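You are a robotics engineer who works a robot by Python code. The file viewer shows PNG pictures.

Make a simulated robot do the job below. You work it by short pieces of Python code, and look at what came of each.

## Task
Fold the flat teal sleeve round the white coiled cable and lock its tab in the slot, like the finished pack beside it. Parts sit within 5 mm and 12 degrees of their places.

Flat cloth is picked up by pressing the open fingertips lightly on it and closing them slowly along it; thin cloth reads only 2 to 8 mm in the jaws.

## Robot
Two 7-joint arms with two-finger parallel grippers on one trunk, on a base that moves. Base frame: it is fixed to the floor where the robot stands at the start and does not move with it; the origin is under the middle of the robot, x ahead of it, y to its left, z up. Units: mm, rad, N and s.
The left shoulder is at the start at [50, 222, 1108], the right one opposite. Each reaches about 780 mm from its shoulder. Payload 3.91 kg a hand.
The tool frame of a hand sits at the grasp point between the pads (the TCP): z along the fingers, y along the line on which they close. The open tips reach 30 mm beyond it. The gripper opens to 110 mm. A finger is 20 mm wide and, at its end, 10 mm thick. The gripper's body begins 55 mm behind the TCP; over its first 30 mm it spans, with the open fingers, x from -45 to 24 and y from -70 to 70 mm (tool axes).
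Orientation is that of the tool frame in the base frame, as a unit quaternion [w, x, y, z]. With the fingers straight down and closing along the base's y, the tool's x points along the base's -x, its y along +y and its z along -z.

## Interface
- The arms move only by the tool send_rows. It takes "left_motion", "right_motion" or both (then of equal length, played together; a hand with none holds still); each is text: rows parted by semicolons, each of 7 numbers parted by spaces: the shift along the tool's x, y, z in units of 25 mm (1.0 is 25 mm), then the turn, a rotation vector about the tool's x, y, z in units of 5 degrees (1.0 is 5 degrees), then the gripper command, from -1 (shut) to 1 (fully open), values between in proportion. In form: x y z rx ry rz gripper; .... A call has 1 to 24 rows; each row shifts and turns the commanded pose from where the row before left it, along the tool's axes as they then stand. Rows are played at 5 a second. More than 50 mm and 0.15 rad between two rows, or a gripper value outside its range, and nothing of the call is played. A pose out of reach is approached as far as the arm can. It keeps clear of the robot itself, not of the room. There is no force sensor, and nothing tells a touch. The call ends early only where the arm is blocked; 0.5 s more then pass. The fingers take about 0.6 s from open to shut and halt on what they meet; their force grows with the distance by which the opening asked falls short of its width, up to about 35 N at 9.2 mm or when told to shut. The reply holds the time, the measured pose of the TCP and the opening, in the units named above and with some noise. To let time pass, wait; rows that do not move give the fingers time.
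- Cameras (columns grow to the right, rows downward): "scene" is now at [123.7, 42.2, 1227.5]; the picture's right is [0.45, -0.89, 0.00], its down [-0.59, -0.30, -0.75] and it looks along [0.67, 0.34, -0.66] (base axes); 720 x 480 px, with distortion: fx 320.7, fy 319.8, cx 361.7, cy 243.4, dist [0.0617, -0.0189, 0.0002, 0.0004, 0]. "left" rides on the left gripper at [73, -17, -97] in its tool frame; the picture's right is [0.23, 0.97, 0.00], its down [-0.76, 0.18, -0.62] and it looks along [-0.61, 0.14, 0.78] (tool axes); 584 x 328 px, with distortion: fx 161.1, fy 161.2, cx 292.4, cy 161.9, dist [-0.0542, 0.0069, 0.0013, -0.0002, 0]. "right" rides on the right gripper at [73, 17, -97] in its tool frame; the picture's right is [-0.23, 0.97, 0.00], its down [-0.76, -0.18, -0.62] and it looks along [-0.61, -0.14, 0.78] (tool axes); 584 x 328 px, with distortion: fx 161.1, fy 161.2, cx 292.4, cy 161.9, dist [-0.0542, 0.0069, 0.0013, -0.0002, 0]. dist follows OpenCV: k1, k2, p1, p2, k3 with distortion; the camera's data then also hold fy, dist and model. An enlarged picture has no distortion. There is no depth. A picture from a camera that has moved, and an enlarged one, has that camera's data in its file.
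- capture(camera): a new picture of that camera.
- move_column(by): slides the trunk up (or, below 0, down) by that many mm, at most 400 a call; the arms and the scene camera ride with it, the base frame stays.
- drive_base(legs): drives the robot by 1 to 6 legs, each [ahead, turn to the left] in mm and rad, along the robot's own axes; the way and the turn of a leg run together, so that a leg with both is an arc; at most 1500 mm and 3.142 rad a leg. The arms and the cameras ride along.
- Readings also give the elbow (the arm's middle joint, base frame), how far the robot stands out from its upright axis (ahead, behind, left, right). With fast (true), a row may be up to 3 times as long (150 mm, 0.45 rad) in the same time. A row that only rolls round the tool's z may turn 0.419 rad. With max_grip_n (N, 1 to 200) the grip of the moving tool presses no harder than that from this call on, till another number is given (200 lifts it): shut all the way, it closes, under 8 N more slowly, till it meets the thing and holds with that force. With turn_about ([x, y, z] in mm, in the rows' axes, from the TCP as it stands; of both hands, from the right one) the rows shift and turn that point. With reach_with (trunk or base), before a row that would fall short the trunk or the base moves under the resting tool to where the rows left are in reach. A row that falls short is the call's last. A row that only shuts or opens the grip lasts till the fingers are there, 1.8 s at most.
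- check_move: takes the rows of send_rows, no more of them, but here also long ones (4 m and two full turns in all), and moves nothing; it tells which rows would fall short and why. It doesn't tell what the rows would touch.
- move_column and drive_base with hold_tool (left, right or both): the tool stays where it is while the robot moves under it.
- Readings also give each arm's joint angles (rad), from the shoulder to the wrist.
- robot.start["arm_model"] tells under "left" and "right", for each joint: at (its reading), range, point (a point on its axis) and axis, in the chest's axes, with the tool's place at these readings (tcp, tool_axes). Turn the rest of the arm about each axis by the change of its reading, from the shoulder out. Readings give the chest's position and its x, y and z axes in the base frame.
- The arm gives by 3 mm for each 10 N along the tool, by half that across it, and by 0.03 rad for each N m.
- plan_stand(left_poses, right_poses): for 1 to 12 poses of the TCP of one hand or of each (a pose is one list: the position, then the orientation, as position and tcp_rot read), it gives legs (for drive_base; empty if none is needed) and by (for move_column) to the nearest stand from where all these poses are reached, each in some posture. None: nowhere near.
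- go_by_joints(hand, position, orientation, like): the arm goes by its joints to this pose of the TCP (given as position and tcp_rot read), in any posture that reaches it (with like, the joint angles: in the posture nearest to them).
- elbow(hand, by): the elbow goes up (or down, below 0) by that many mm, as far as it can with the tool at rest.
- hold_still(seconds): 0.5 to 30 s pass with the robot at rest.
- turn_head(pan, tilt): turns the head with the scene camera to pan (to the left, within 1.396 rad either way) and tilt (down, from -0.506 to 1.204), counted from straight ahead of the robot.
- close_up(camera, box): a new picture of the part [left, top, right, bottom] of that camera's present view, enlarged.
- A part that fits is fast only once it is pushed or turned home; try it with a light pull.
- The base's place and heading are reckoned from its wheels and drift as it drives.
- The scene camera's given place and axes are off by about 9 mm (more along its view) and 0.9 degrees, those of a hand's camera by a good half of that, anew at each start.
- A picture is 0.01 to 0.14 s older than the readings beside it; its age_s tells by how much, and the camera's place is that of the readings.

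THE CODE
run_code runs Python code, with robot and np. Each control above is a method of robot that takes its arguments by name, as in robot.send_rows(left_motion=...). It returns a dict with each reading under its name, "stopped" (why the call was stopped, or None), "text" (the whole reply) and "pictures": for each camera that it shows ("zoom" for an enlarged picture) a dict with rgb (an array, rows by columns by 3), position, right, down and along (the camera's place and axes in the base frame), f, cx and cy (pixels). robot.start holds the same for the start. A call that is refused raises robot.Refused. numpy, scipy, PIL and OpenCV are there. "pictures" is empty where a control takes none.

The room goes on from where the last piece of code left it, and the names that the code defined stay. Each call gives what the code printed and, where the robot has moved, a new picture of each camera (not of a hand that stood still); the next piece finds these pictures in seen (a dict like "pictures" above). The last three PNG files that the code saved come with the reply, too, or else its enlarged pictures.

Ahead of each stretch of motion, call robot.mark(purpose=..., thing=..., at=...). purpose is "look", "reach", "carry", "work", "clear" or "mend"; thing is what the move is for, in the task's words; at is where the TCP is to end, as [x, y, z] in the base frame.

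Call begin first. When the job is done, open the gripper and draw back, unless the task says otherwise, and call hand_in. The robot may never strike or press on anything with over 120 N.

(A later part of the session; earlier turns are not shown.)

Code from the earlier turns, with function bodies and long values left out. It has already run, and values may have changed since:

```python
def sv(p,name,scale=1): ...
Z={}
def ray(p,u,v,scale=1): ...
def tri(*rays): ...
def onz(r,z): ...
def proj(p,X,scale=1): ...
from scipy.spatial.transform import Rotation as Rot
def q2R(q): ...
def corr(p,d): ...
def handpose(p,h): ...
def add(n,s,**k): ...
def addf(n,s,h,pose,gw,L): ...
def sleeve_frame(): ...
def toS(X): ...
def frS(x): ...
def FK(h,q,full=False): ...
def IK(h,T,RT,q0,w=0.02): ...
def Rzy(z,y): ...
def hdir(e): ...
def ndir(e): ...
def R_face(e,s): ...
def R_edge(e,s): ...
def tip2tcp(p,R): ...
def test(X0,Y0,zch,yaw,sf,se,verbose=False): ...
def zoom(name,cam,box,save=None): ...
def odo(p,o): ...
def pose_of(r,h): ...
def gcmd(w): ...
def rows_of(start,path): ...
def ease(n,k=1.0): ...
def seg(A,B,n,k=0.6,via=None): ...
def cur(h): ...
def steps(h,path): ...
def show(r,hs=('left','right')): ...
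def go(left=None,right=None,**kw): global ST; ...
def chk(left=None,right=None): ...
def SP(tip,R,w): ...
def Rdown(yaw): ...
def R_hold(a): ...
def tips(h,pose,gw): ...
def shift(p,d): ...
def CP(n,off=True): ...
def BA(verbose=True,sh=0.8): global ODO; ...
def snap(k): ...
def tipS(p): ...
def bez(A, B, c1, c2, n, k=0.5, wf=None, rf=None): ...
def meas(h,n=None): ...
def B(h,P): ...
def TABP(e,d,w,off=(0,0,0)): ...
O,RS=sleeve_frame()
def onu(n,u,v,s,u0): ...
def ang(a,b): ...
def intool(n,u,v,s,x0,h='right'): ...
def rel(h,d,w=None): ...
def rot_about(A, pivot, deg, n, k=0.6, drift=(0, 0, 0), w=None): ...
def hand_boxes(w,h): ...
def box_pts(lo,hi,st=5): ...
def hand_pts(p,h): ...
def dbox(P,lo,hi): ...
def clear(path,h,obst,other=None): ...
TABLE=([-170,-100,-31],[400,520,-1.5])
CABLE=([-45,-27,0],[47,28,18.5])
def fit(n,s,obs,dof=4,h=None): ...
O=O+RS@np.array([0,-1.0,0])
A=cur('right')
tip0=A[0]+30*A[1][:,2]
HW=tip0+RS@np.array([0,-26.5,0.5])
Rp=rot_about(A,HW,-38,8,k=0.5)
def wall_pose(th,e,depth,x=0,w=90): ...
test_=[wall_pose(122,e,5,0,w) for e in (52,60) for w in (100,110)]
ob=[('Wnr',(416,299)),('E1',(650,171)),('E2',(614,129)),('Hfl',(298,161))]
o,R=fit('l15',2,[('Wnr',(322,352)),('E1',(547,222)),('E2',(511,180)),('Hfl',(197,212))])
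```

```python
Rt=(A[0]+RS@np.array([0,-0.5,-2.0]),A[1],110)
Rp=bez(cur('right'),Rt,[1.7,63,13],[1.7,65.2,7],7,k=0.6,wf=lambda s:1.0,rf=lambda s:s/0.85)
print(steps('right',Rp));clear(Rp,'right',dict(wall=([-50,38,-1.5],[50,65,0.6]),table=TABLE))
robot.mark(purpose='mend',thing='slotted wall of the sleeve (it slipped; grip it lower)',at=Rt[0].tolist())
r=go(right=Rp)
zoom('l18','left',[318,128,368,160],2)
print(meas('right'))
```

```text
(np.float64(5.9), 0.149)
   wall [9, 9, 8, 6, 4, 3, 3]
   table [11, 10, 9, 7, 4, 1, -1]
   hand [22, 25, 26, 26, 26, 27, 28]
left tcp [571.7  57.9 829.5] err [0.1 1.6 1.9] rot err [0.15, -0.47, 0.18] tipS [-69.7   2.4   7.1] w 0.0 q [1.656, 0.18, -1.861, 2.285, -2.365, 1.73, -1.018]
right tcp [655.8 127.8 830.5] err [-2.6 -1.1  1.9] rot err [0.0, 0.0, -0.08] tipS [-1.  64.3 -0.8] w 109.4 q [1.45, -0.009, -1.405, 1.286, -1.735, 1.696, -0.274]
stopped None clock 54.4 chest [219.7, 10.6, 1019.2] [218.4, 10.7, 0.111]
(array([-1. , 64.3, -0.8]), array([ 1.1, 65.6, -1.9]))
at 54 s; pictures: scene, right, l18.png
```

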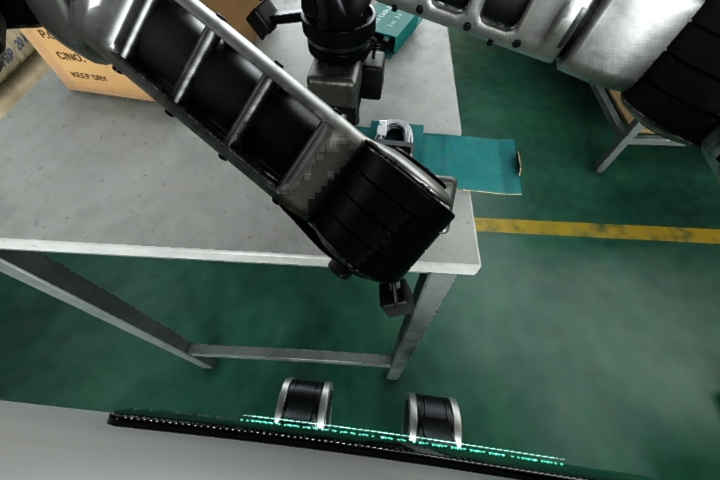

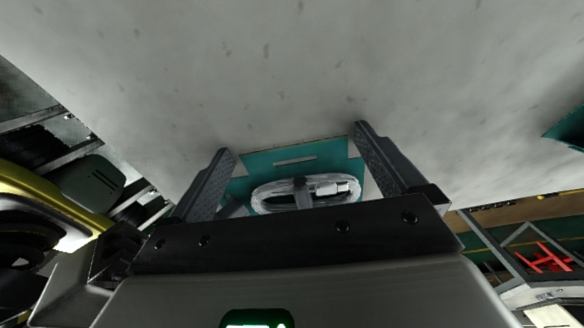

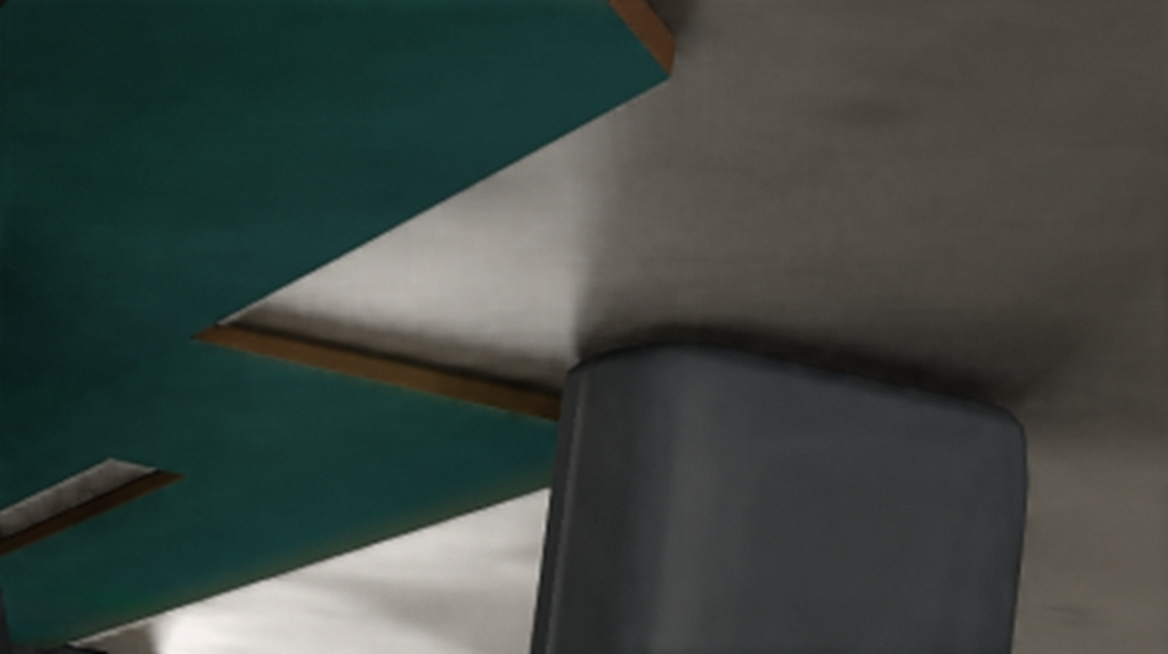

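```python
print('finger',onu('l18',566,374,2,-55.5),'card top/bottom',onu('l18',556,420,2,-49.6),onu('l18',560,396,2,-49.6),'root',onu('l18',192,338,2,-49.6))
print('before',onu('l16',467,378,2,-50.6),'card',onu('l16',462,384,2,-49.6),onu('l16',463,372,2,-49.6),'root',onu('l16',318,351,2,-49.6))
zoom('r18','right',[190,90,400,215],2)
zoom('l18b','left',[305,140,335,165],2)
```

```text
finger [-55.5  55.3  -1. ] card top/bottom [-49.6  57.8  -0.2] [-49.6  57.9  -1.5] root [-49.6  37.9  -0.5]
before [-50.6  54.4  -0.9] card [-49.6  54.3  -0.4] [-49.6  54.3  -1.7] root [-49.6  38.1  -0.7]
at 54 s; pictures: r18.png, l18b.png
```

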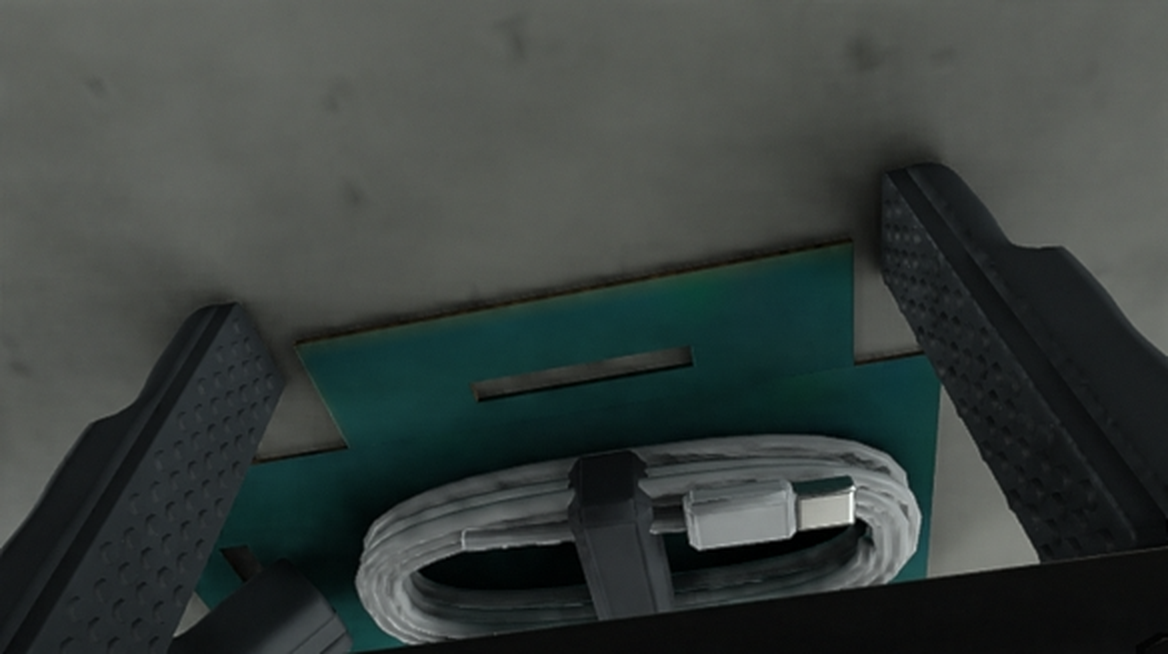

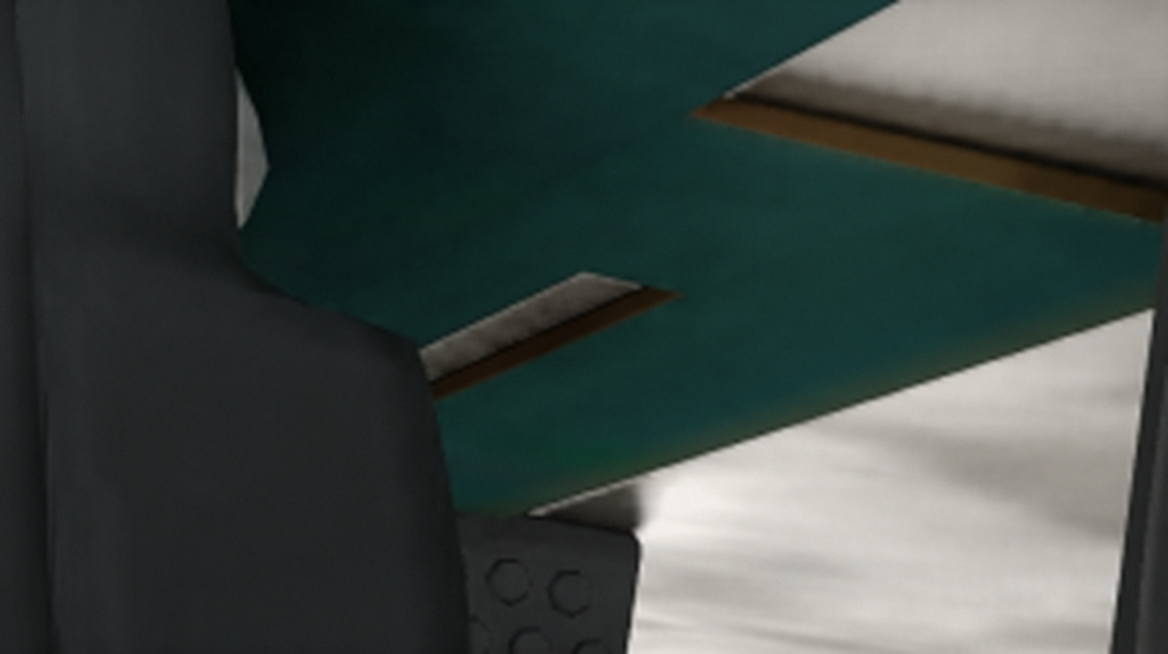

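```python
T,Q,w=cur('right')
robot.mark(purpose='mend',thing='slotted wall of the sleeve (grip it again)',at=T.tolist())
r=go(right=[(T,Q,0)],max_grip_n=16)
zoom('l19','left',[318,128,368,160],2)
A2=(T+np.array([0,0,1.6]),Q,0);HW=A2[0]+30*Q[:,2]+RS@np.array([0,-26.5,0.5])
Rp=[(T+np.array([0,0,0.8]),Q,0),A2]+rot_about(A2,HW,-8,4,k=0.3)
robot.mark(purpose='work',thing='slotted wall of the sleeve (fold it up)',at=Rp[-1][0].tolist())
r=go(right=Rp)
zoom('l20','left',[318,128,368,160],2)
zoom('r20','right',[190,90,400,215],2)
```

```text
left tcp [571.4  57.8 829.5] err [-0.2  1.5  1.9] rot err [0.15, -0.47, 0.18] tipS [-70.    2.3   7.1] w 0.0 q [1.656, 0.18, -1.861, 2.285, -2.365, 1.73, -1.018]
right tcp [655.9 127.8 830.5] err [-2.5 -1.1  1.9] rot err [0.08, 0.08, -0.08] tipS [-0.9 64.3 -0.8] w 99.0 q [1.449, -0.007, -1.405, 1.285, -1.735, 1.696, -0.276]
stopped None clock 55.4 chest [219.5, 10.5, 1019.1] [218.3, 10.7, 0.111]
left tcp [571.5  57.9 829.6] err [-0.1  1.6  2. ] rot err [0.07, -0.22, 0.03] tipS [-69.9   2.4   7.1] w 0.0 q [1.656, 0.182, -1.859, 2.286, -2.363, 1.728, -1.019]
right tcp [659.1 122.7 832.9] err [ 0.3 -1.9 -0.7] rot err [0.11, 0.14, -0.14] tipS [ 1.8 63.2  1.9] w 99.0 q [1.408, 0.093, -1.351, 1.398, -1.728, 1.606, -0.272]
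stopped None clock 56.9 chest [219.7, 10.6, 1019.1] [218.3, 10.7, 0.111]
at 57 s; pictures: scene, right, l19.png, l20.png, r20.png
```

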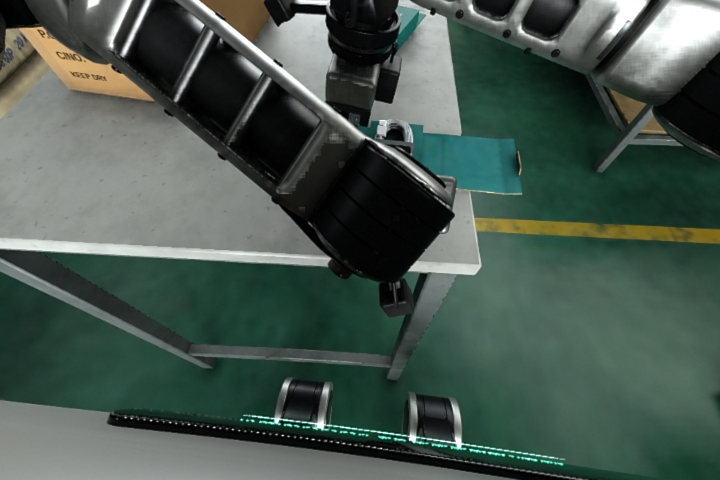

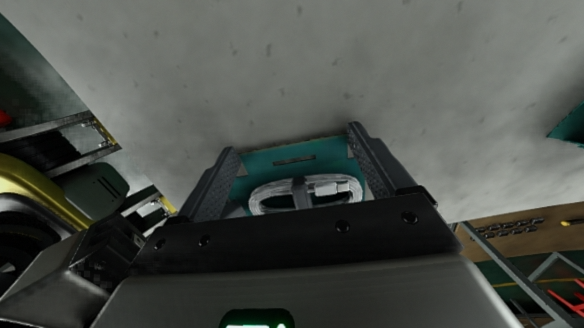

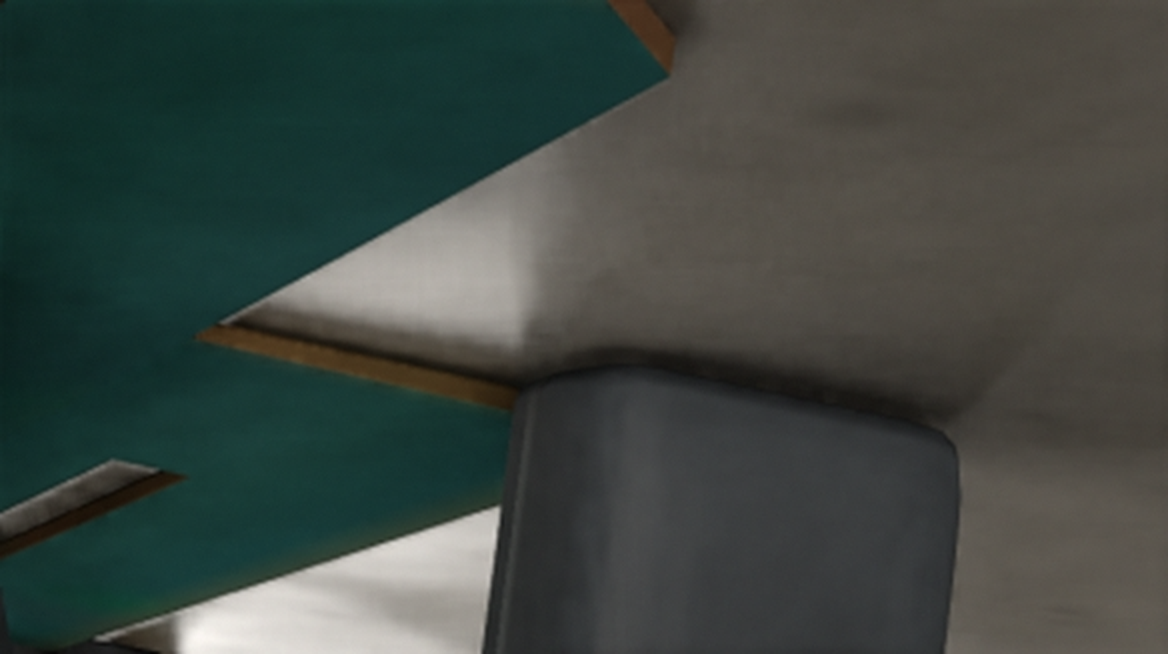

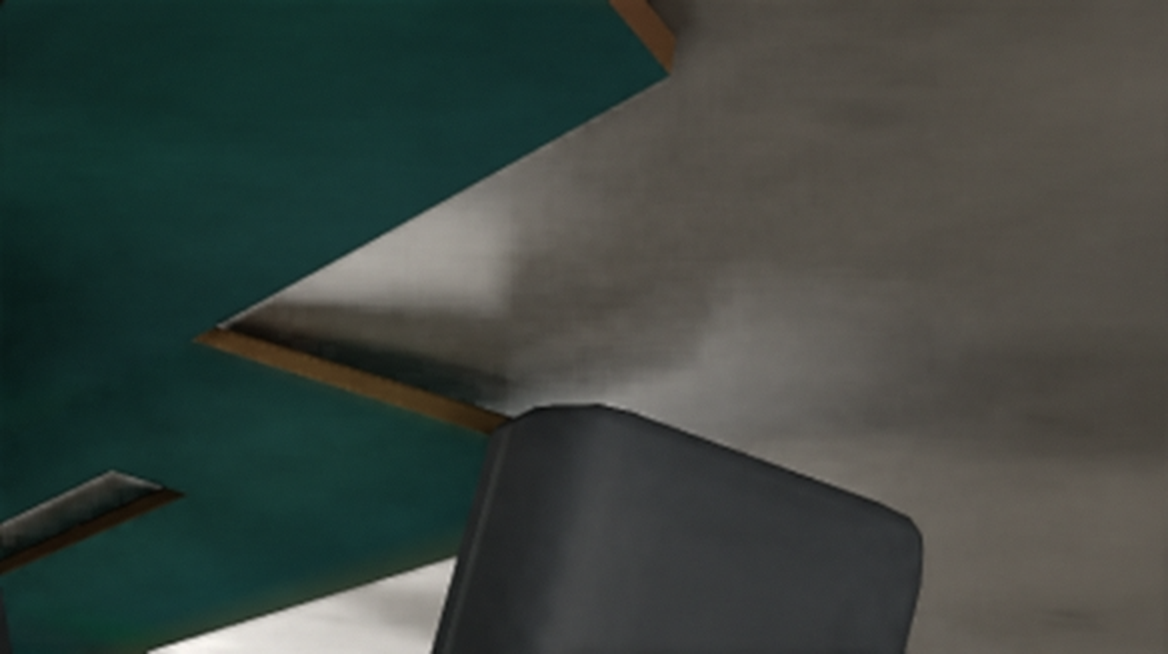

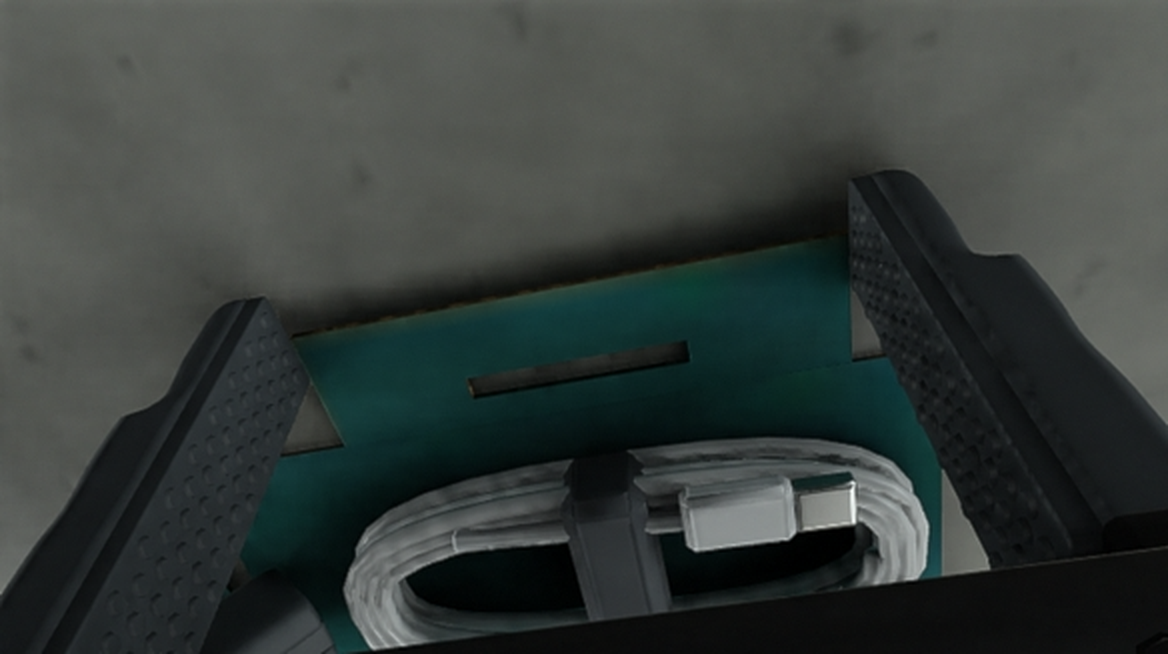

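```python
A=A2
Rp=rot_about(cur('right'),HW,-47,11,k=0.5)
test_=[wall_pose(122,e,4.5,0,w) for e in (35,42) for w in (99,106)]
print(steps('right',Rp));clear(Rp+test_,'right',dict(cable=CABLE,base=([-103,-164,-3],[66,38,0])))
robot.mark(purpose='work',thing='slotted wall of the sleeve (fold it up)',at=Rp[-1][0].tolist())
r=go(right=Rp)
zoom('r21','right',[190,90,400,215],2)
zoom('l21','left',[290,115,390,180],2)
```

```text
(np.float64(3.8), 0.096)
   cable [24, 22, 21, 19, 17, 15, 13, 11, 9, 8, 7, 3, 6, 3, 6]
   base [17, 17, 17, 17, 17, 17, 17, 17, 17, 17, 16, 11, 11, 11, 11]
   hand [30, 30, 30, 30, 30, 30, 29, 28, 27, 26, 26, 8, 6, 8, 6]
left tcp [571.5  58.  829.6] err [-0.1  1.7  2. ] rot err [0.07, -0.22, 0.03] tipS [-69.9   2.5   7.1] w 0.0 q [1.656, 0.182, -1.859, 2.286, -2.363, 1.728, -1.019]
right tcp [658.8  92.5 838.3] err [-2.8 -1.1 -1.1] rot err [0.17, -0.22, -0.18] tipS [-1.  53.5 19.8] w 49.9 q [0.972, 0.508, -1.023, 1.728, -1.548, 1.018, -0.621]
stopped None clock 59.7 chest [219.6, 10.6, 1019.1] [218.4, 10.7, 0.111]
at 60 s; pictures: scene, right, r21.png, l21.png
```

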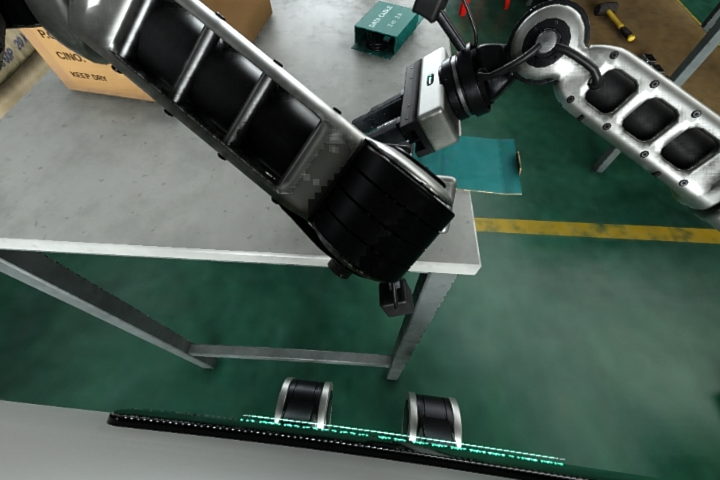

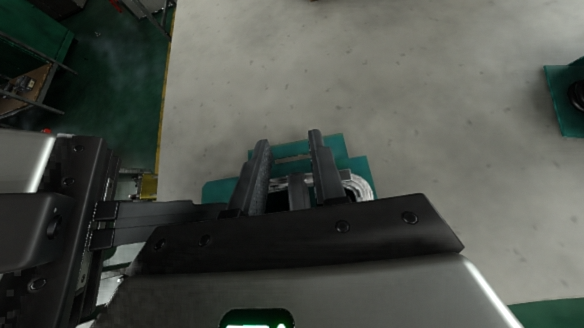

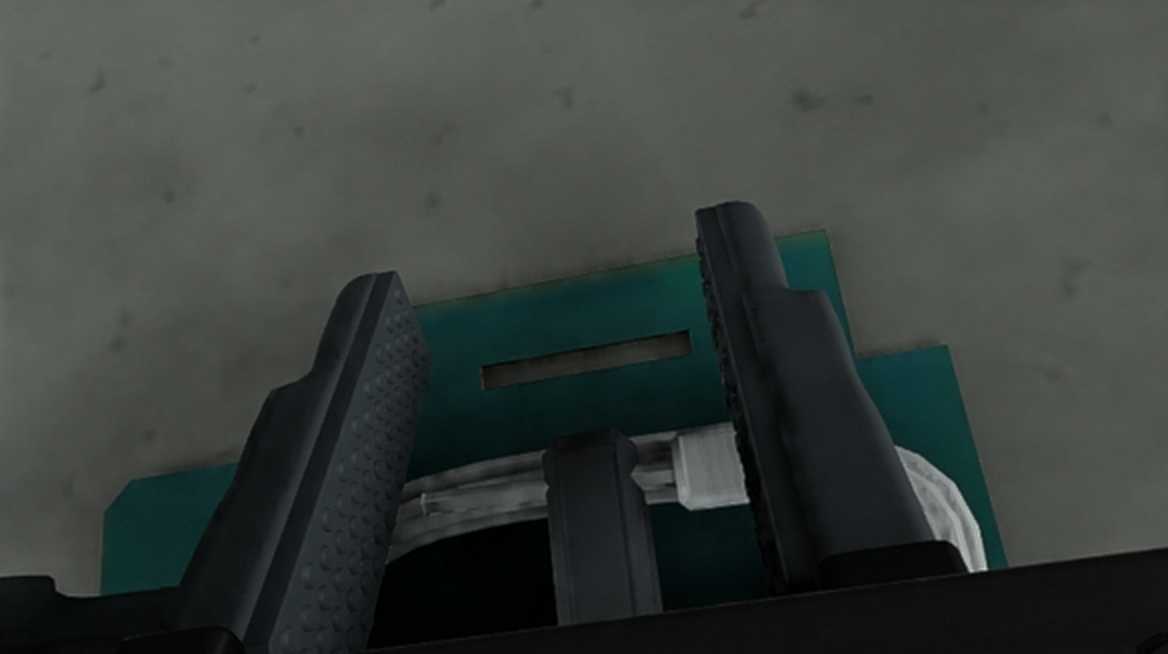

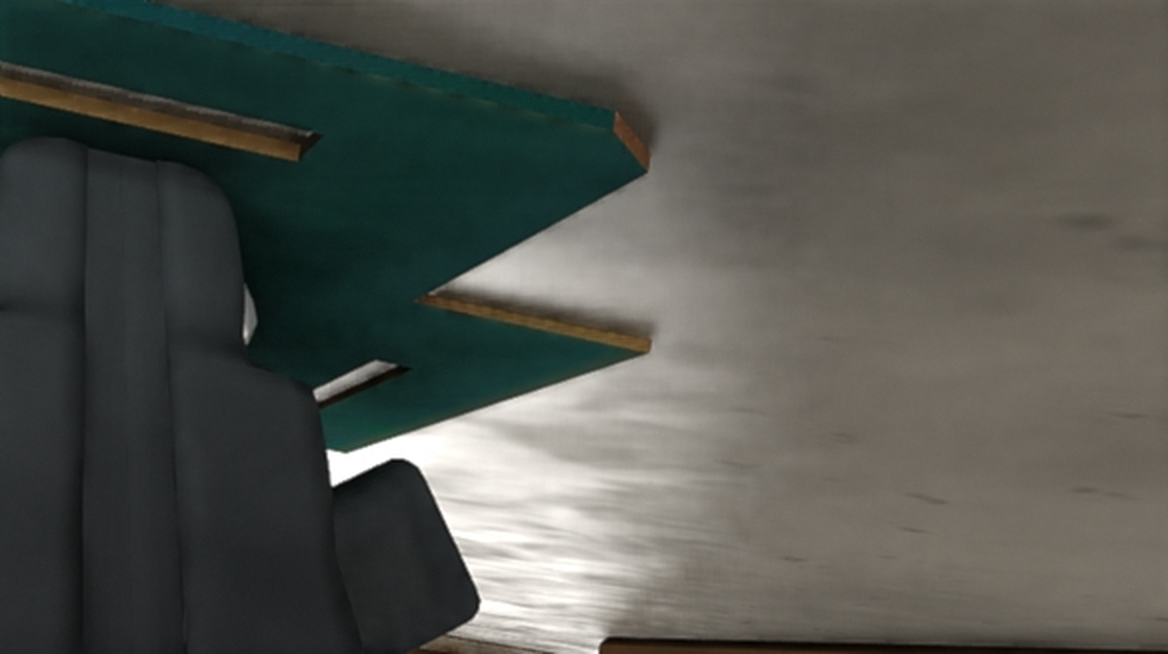

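```python
Q90=A[1]
Rt=(frS([1.2,76.7,-0.9])-30*Q90[:,2],Q90,70)
Rp=bez(cur('right'),Rt,[1.2,68,22],[1.2,77.5,14],10,k=0.5,wf=lambda s:1.0,rf=lambda s:s/0.9)
print(steps('right',Rp));clear(Rp,'right',dict(wall=([-50,38,-1.5],[50,64.5,0.6]),table=TABLE,cable=CABLE))
Lt=rel('left',[0.8,0,-2.8])
Lp=[cur('left')]*5+seg(cur('left'),Lt,5)
robot.mark(purpose='mend',thing='slotted wall of the sleeve (it slipped; push it up by its free edge)',at=Rt[0].tolist())
r=go(Lp,Rp,max_grip_n=200)
zoom('r22','right',[190,90,400,215],2)
zoom('l22','left',[310,122,385,170],2)
```

```text
(np.float64(7.0), 0.136)
   wall [13, 13, 13, 12, 11, 9, 7, 5, 3, 2]
   table [15, 15, 15, 15, 13, 11, 9, 6, 3, 1]
   cable [10, 14, 19, 23, 28, 32, 35, 38, 39, 39]
   hand [26, 27, 29, 30, 30, 30, 30, 30, 30, 30]
left tcp [571.5  58.  829.4] err [-0.9  1.6  4.6] rot err [0.09, -0.47, 0.03] tipS [-69.8   2.5   7. ] w 0.0 q [1.656, 0.182, -1.862, 2.286, -2.368, 1.73, -1.016]
right tcp [654.7 140.2 829.7] err [-2.1 -0.1 -0.7] rot err [0.17, -0.15, 0.01] tipS [-0.9 76.8 -1.6] w 70.0 q [1.463, -0.04, -1.422, 1.251, -1.723, 1.679, -0.274]
stopped None clock 63.3 chest [219.4, 10.6, 1019.1] [218.4, 10.7, 0.111]
at 63 s; pictures: scene, right, r22.png, l22.png
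```

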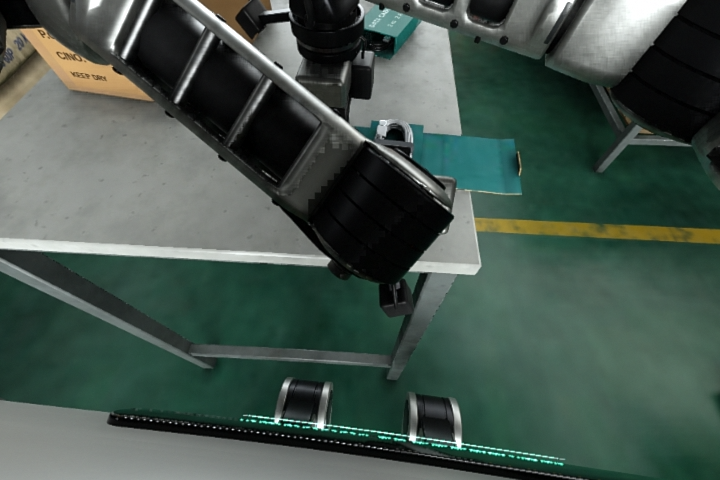

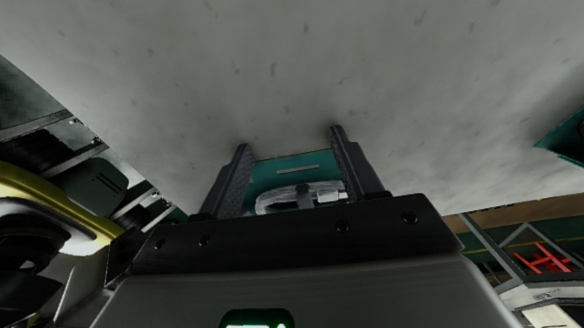

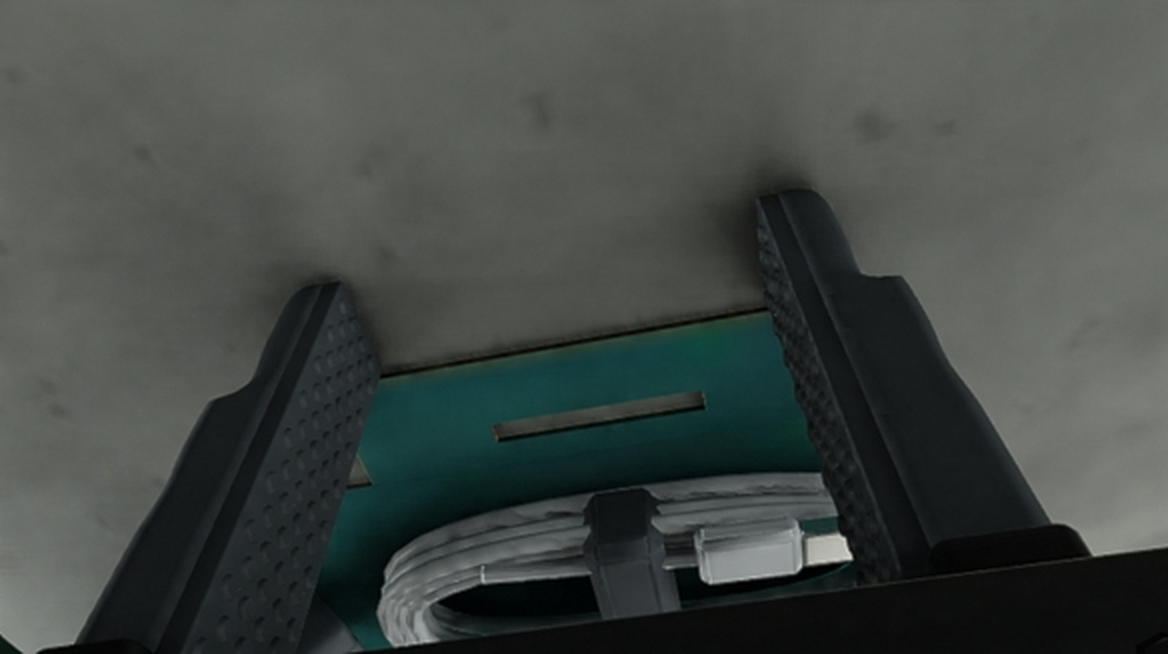

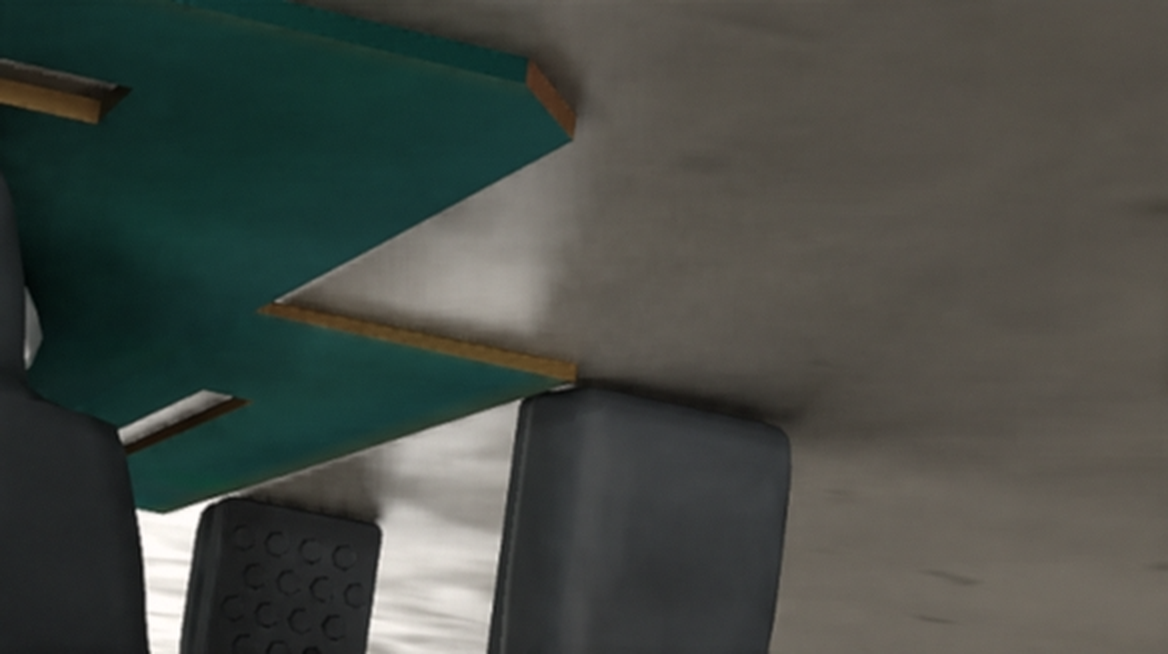

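```python
print('near finger',onu('l22',520,403,2,-36.5),'far finger',onu('l22',217,500,2,35.5),onu('l22',380,523,2,35.5))
print('wall tip',onu('l22',575,382,2,-49.6),onu('l22',576,365,2,-49.6),onu('l22',163,512,2,49.6),'root',onu('l22',257,312,2,-49.6))
fit('r22',2,[('Wnr',(372,485)),('Lno',(492,425)),('Lfo',(702,392)),('Lni',(497,442)),('Lfi',(705,408))])
hp=handpose(Z['r22'],'right')
for uv in ((381,378),(767,311)):
    o,d=ray(CP('r22',False),*uv,2);o=(o-hp[1])@hp[0];d=d@hp[0];print(o+d*(28.2-o[2])/d[2])
```

```text
near finger [-36.5  67.   -0.9] far finger [35.5 65.9 -0.5] [35.5 86.2 -1.5]
wall tip [-49.6  65.   -0.1] [-49.6  64.9  -1.4] [49.6 63.9 -0.2] root [-49.6  38.5  -0.4]
r22 sleeve offset [-0.4 -0.9 -1.6] [-0.43] rms 1.1
   tip in sleeve [-1.1 77.1 -0.6] cmd [ 1.2 76.7 -0.9] axes [[-0.008, 1.0, 0.004], [1.0, 0.008, 0.003], [0.003, 0.004, -1.0]]
[-10.9 -36.3  28.2]
[-11.5  35.7  28.2]
at 63 s; pictures: none, as the robot has not moved
```

```python
def sweep(th,rho,dz=0,w=70):
    t=np.radians(th);return (frS([1.2,38.2+10+rho*np.cos(t),-0.9+rho*np.sin(t)+dz])-30*Q90[:,2],Q90,w)
Rp=[sweep(0,26.5,-0.7),sweep(0,25,-0.7),sweep(0,24.2,-0.5),sweep(4,24.2),sweep(10,24.2),sweep(17,24.2),sweep(25,24.2),sweep(32,24.2)]
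robot.mark(purpose='work',thing='slotted wall of the sleeve (push it up)',at=Rp[-1][0].tolist())
r=go(right=Rp)
zoom('r23','right',[190,90,400,215],2)
zoom('l23','left',[300,122,375,170],2)
```

```text
left tcp [572.3  58.1 829.3] err [-0.1  1.7  4.5] rot err [0.06, -0.84, 0.13] tipS [-68.9   2.5   7.1] w 0.0 q [1.655, 0.18, -1.866, 2.285, -2.374, 1.731, -1.014]
right tcp [657.3 130.7 842.5] err [-0.3 -1.7 -0.8] rot err [0.17, -0.15, 0.01] tipS [ 0.9 67.1 11.2] w 70.1 q [1.482, -0.014, -1.407, 1.283, -1.705, 1.7, -0.269]
stopped None clock 65.2 chest [219.4, 10.6, 1019.1] [218.4, 10.7, 0.111]
at 65 s; pictures: scene, right, r23.png, l23.png
```

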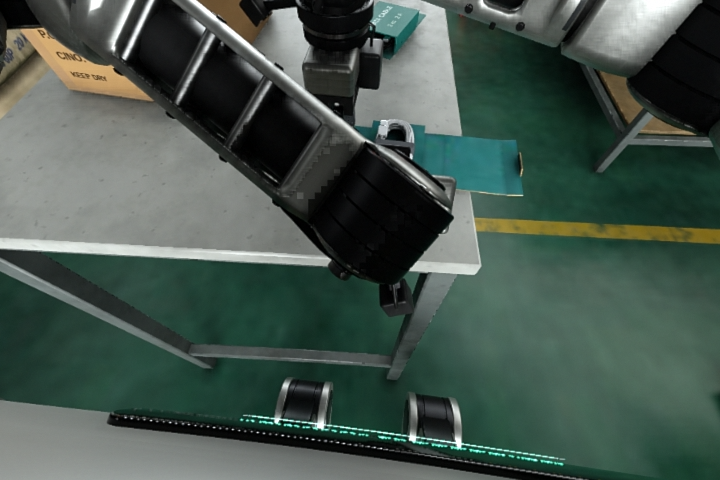

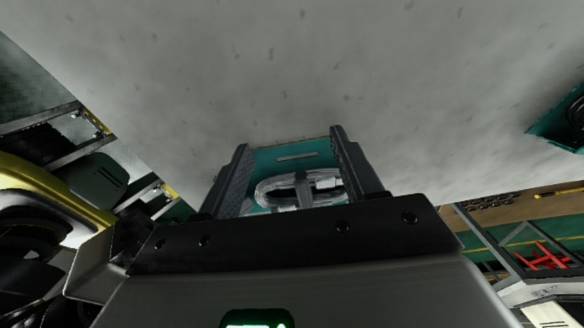

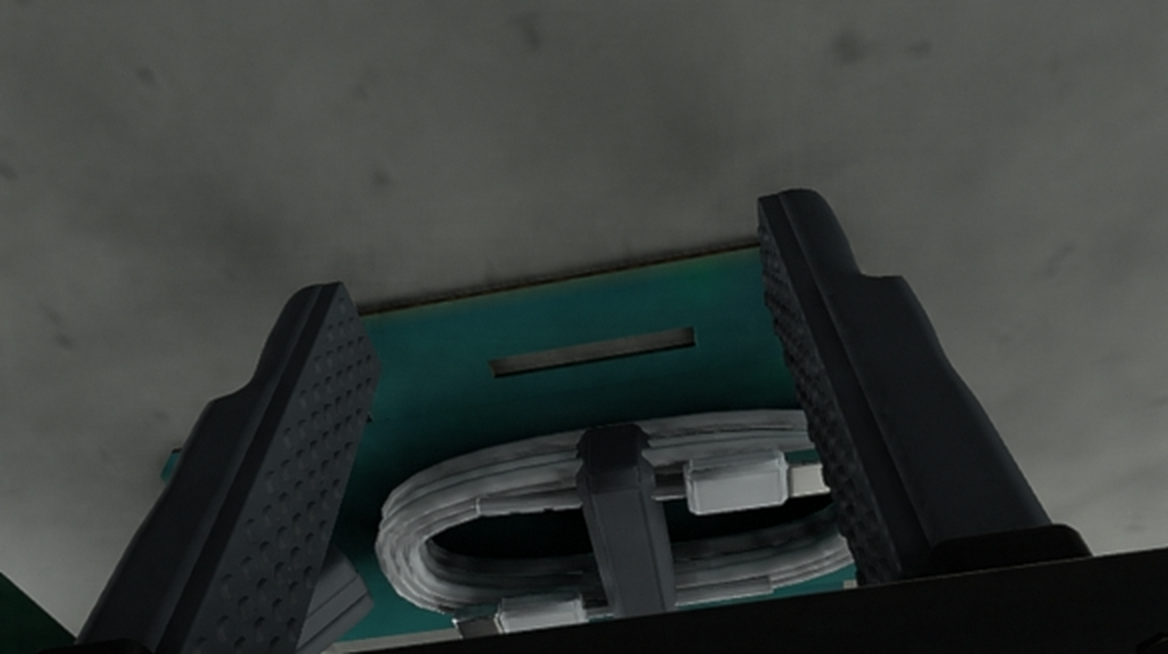

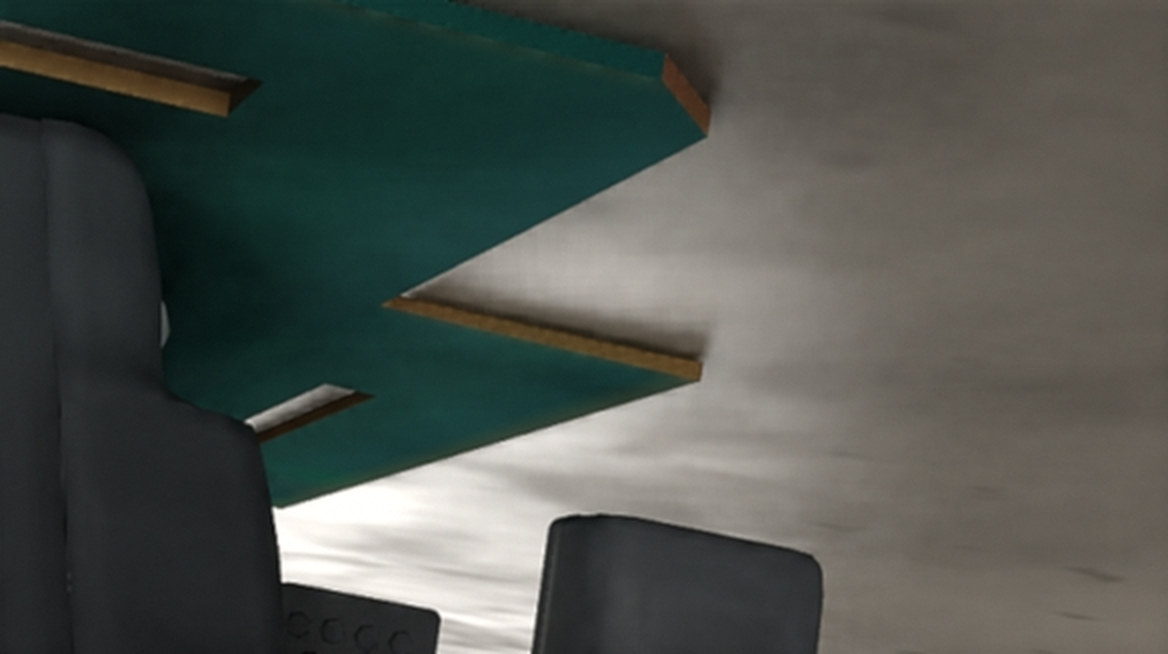

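```python
fit('r23',2,[('Lno',(488,361)),('Lfo',(693,327)),('Lni',(496,378)),('Lfi',(695,345)),('Wnr',(372,421))])
fit('l23',2,[('Wnr',(383,306)),('E1',(708,136)),('E2',(661,81)),('Hfl',(227,118)),('Wno',(700,382))])
fit('l22',2,[('Wnr',(257,312)),('E1',(572,139)),('E2',(525,85)),('Hfl',(98,124)),('Wno',(575,382))])
zoom('s23','scene',[355,105,535,205],1.5)
zoom('l23b','left',[100,90,190,150],2)
```

```text
r23 sleeve offset [ 0.  -2.7 -0.3] [-1.07] rms 0.9
   tip in sleeve [-1.8 70.3 11.6] cmd [ 1.2 68.7 11.9] axes [[-0.018, 1.0, 0.002], [1.0, 0.018, 0.004], [0.004, 0.002, -1.0]]
l23 sleeve offset [ 0.6 -2.3 -1.5] [-0.98] rms 2.6
   tip in sleeve [-67.9   2.8   6.5] cmd [-69.2   0.7   2.2] axes [[-0.697, -0.013, -0.717], [-0.019, 1.0, 0.001], [0.717, 0.014, -0.697]]
l22 sleeve offset [-0.2  0.2 -0.2] [-0.21] rms 1.8
   tip in sleeve [-69.4   1.7   6.9] cmd [-69.2   0.7   2.2] axes [[-0.7, -0.003, -0.714], [-0.005, 1.0, 0.0], [0.714, 0.004, -0.7]]
at 65 s; pictures: s23.png, l23b.png
```

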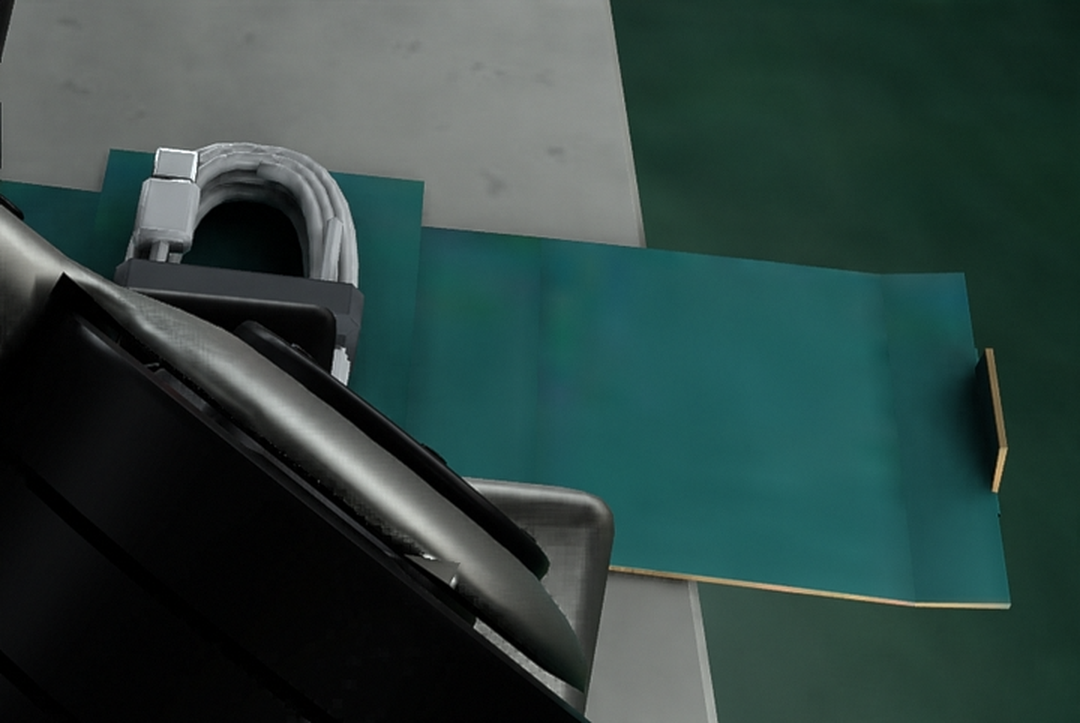

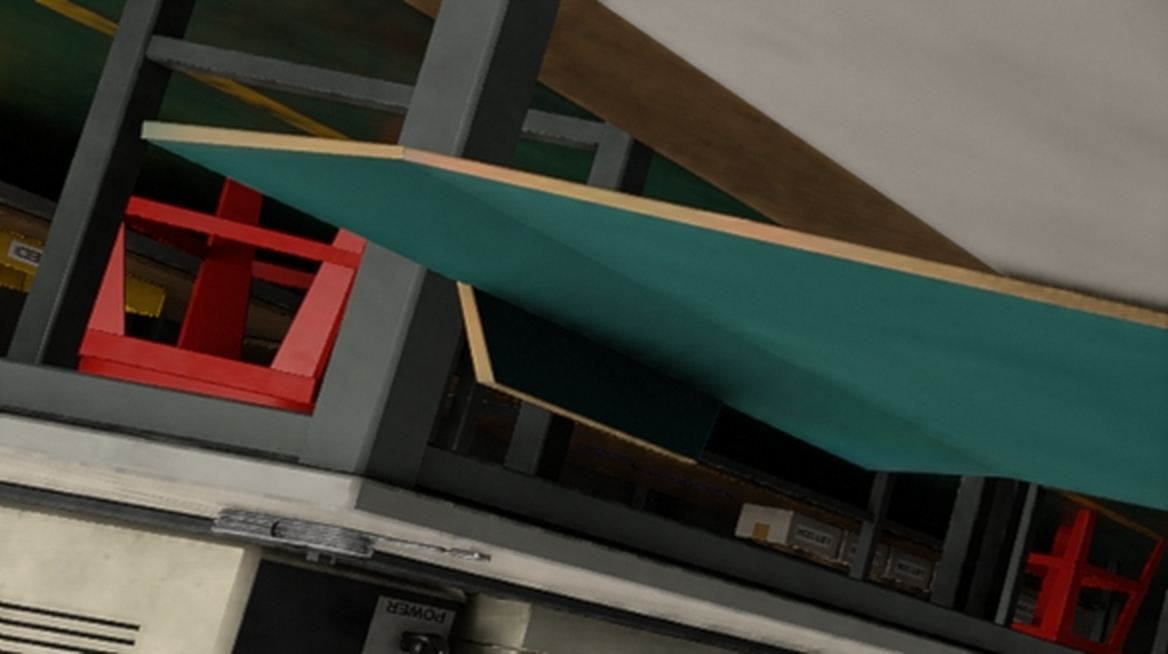

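```python
O=O+RS@np.array([0.2,-2.5,0]);RS=RS@Rot.from_euler('z',-1.0,degrees=True).as_matrix()
print(tipS(cur('right')))
Q90=RS@R_edge(90,1)
def RT(tip,Q,w): return (frS(tip)-30*Q[:,2],Q,w)
c0=tipS(cur('right'))
# the pictures put the tips at (-1.8, 70.3) of the sleeve for this command
tgt=np.array([c0[0]+1.8,c0[1]-70.3+62.0,-2.2]);print(tgt)
Rt=RT(tgt,Q90,110)
Rp=bez(cur('right'),Rt,[tgt[0],tgt[1]+3,12],[tgt[0],tgt[1],8],6,k=0.6,wf=lambda s:1.0)
Rp=[(cur('right')[0],cur('right')[1],110)]+Rp
robot.mark(purpose='mend',thing='slotted wall of the sleeve (grip its ends harder)',at=Rt[0].tolist())
r=go(right=Rp)
r=go(right=[(Rt[0],Q90,80)],max_grip_n=26)
zoom('l24','left',[312,128,362,160],2)
zoom('r24','right',[190,90,400,215],2)
```

```text
[-0.2 71.2 11.9]
[ 1.6 62.9 -2.2]
left tcp [572.2  58.2 829.3] err [-0.2  1.8  4.5] rot err [0.16, -0.83, 0.18] tipS [-69.3   3.9   7.1] w 0.0 q [1.655, 0.18, -1.866, 2.285, -2.375, 1.731, -1.014]
right tcp [658.2 122.5 830.3] err [-1.8 -1.7  1.2] rot err [0.25, -0.23, -0.05] tipS [-0.2 61.4 -1. ] w 110.1 q [1.459, 0.016, -1.419, 1.311, -1.721, 1.681, -0.255]
stopped None clock 67.1 chest [219.3, 10.6, 1019.2] [218.4, 10.7, 0.111]
left tcp [572.2  58.2 829.3] err [-0.2  1.8  4.5] rot err [0.16, -0.83, 0.18] tipS [-69.3   3.9   7.1] w 0.0 q [1.655, 0.18, -1.866, 2.285, -2.374, 1.731, -1.014]
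right tcp [658.8 122.8 830.7] err [-1.2 -1.4  1.6] rot err [0.08, 0.08, -0.13] tipS [ 0.2 61.6 -0.6] w 99.0 q [1.459, 0.012, -1.419, 1.302, -1.717, 1.682, -0.258]
stopped None clock 68.3 chest [219.3, 10.6, 1019.1] [218.4, 10.7, 0.111]
at 68 s; pictures: scene, right, l24.png, r24.png
```

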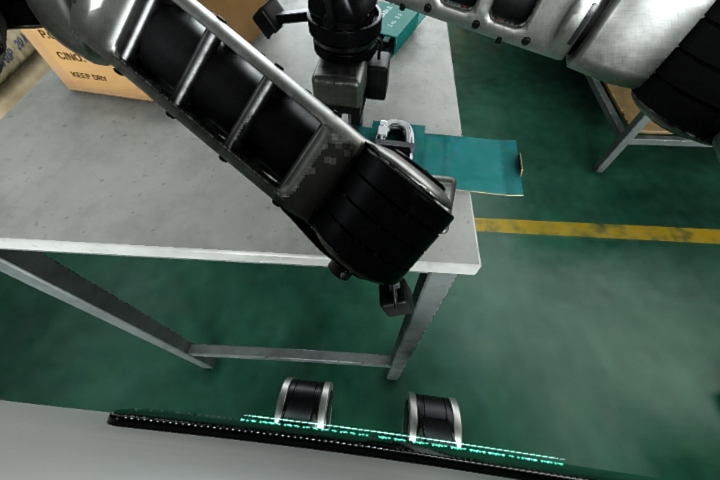

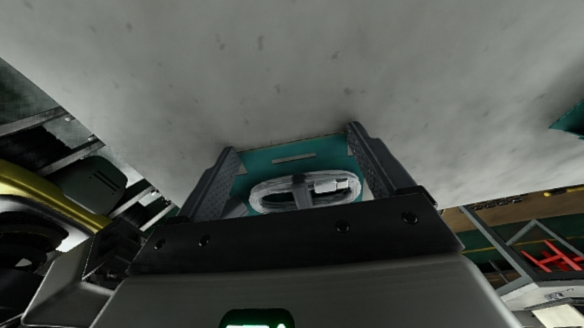

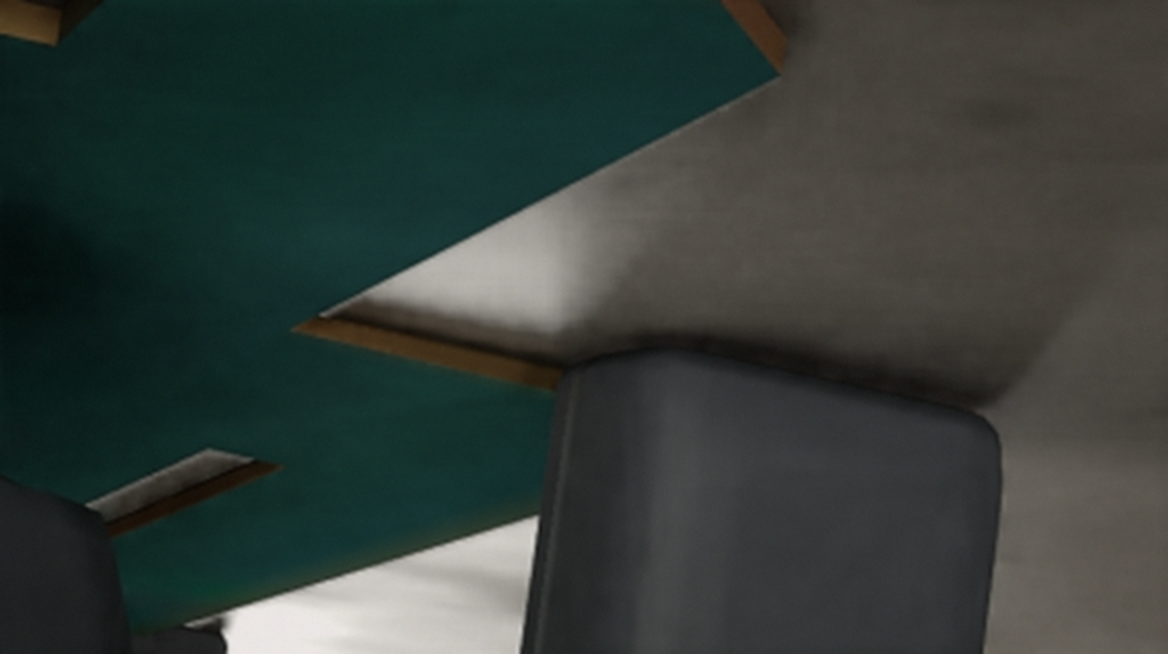

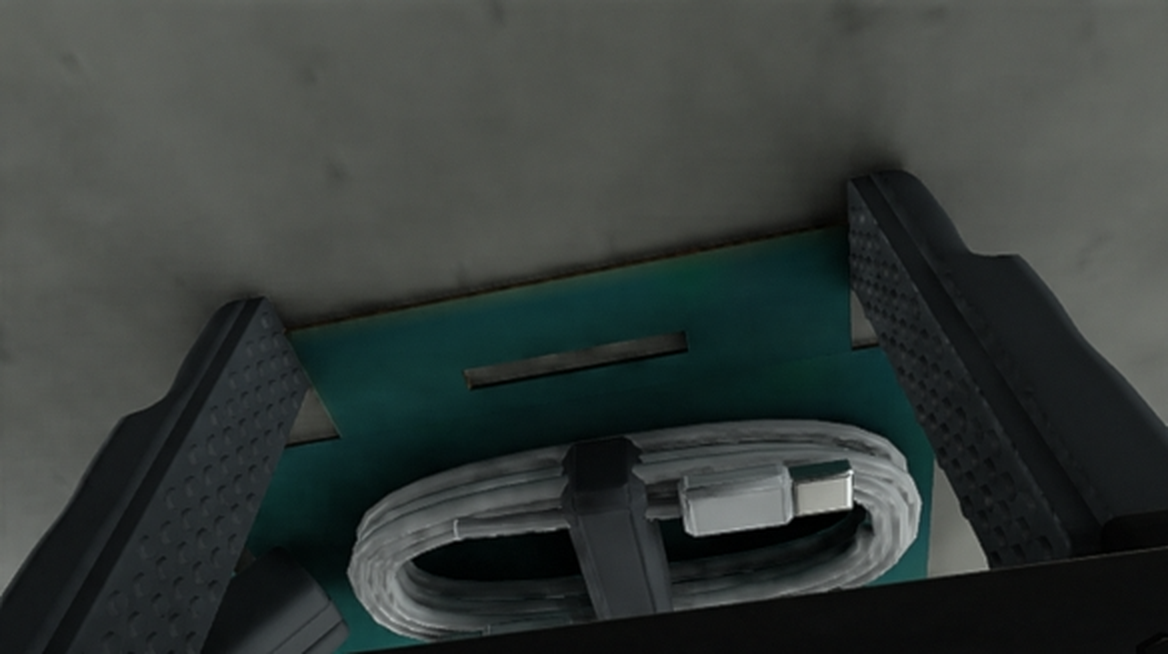

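```python
T,Q,w=cur('right')
A=(T+np.array([0,0,1.5]),Q,w);HW=A[0]+30*Q[:,2]+RS@np.array([0,-24.0,0.5])
Rp=[A]+rot_about(A,HW,-14,4,k=0.2,drift=(0,0.7,0))
robot.mark(purpose='work',thing='slotted wall of the sleeve (fold it up)',at=Rp[-1][0].tolist())
r=go(right=Rp)
zoom('l25','left',[312,128,362,160],2)
zoom('r25','right',[190,90,400,215],2)
```

```text
left tcp [572.2  58.1 829.3] err [-0.2  1.7  4.5] rot err [0.16, -0.83, 0.18] tipS [-69.3   3.9   7.1] w 0.0 q [1.656, 0.18, -1.866, 2.285, -2.374, 1.731, -1.014]
right tcp [657.8 116.4 833.9] err [-2.7 -0.7 -1.7] rot err [-0.02, -0.02, -0.02] tipS [-1.2 62.5  3.4] w 99.0 q [1.382, 0.176, -1.33, 1.48, -1.712, 1.52, -0.265]
stopped None clock 69.7 chest [219.5, 10.5, 1019.1] [218.3, 10.7, 0.111]
at 70 s; pictures: scene, right, l25.png, r25.png
```

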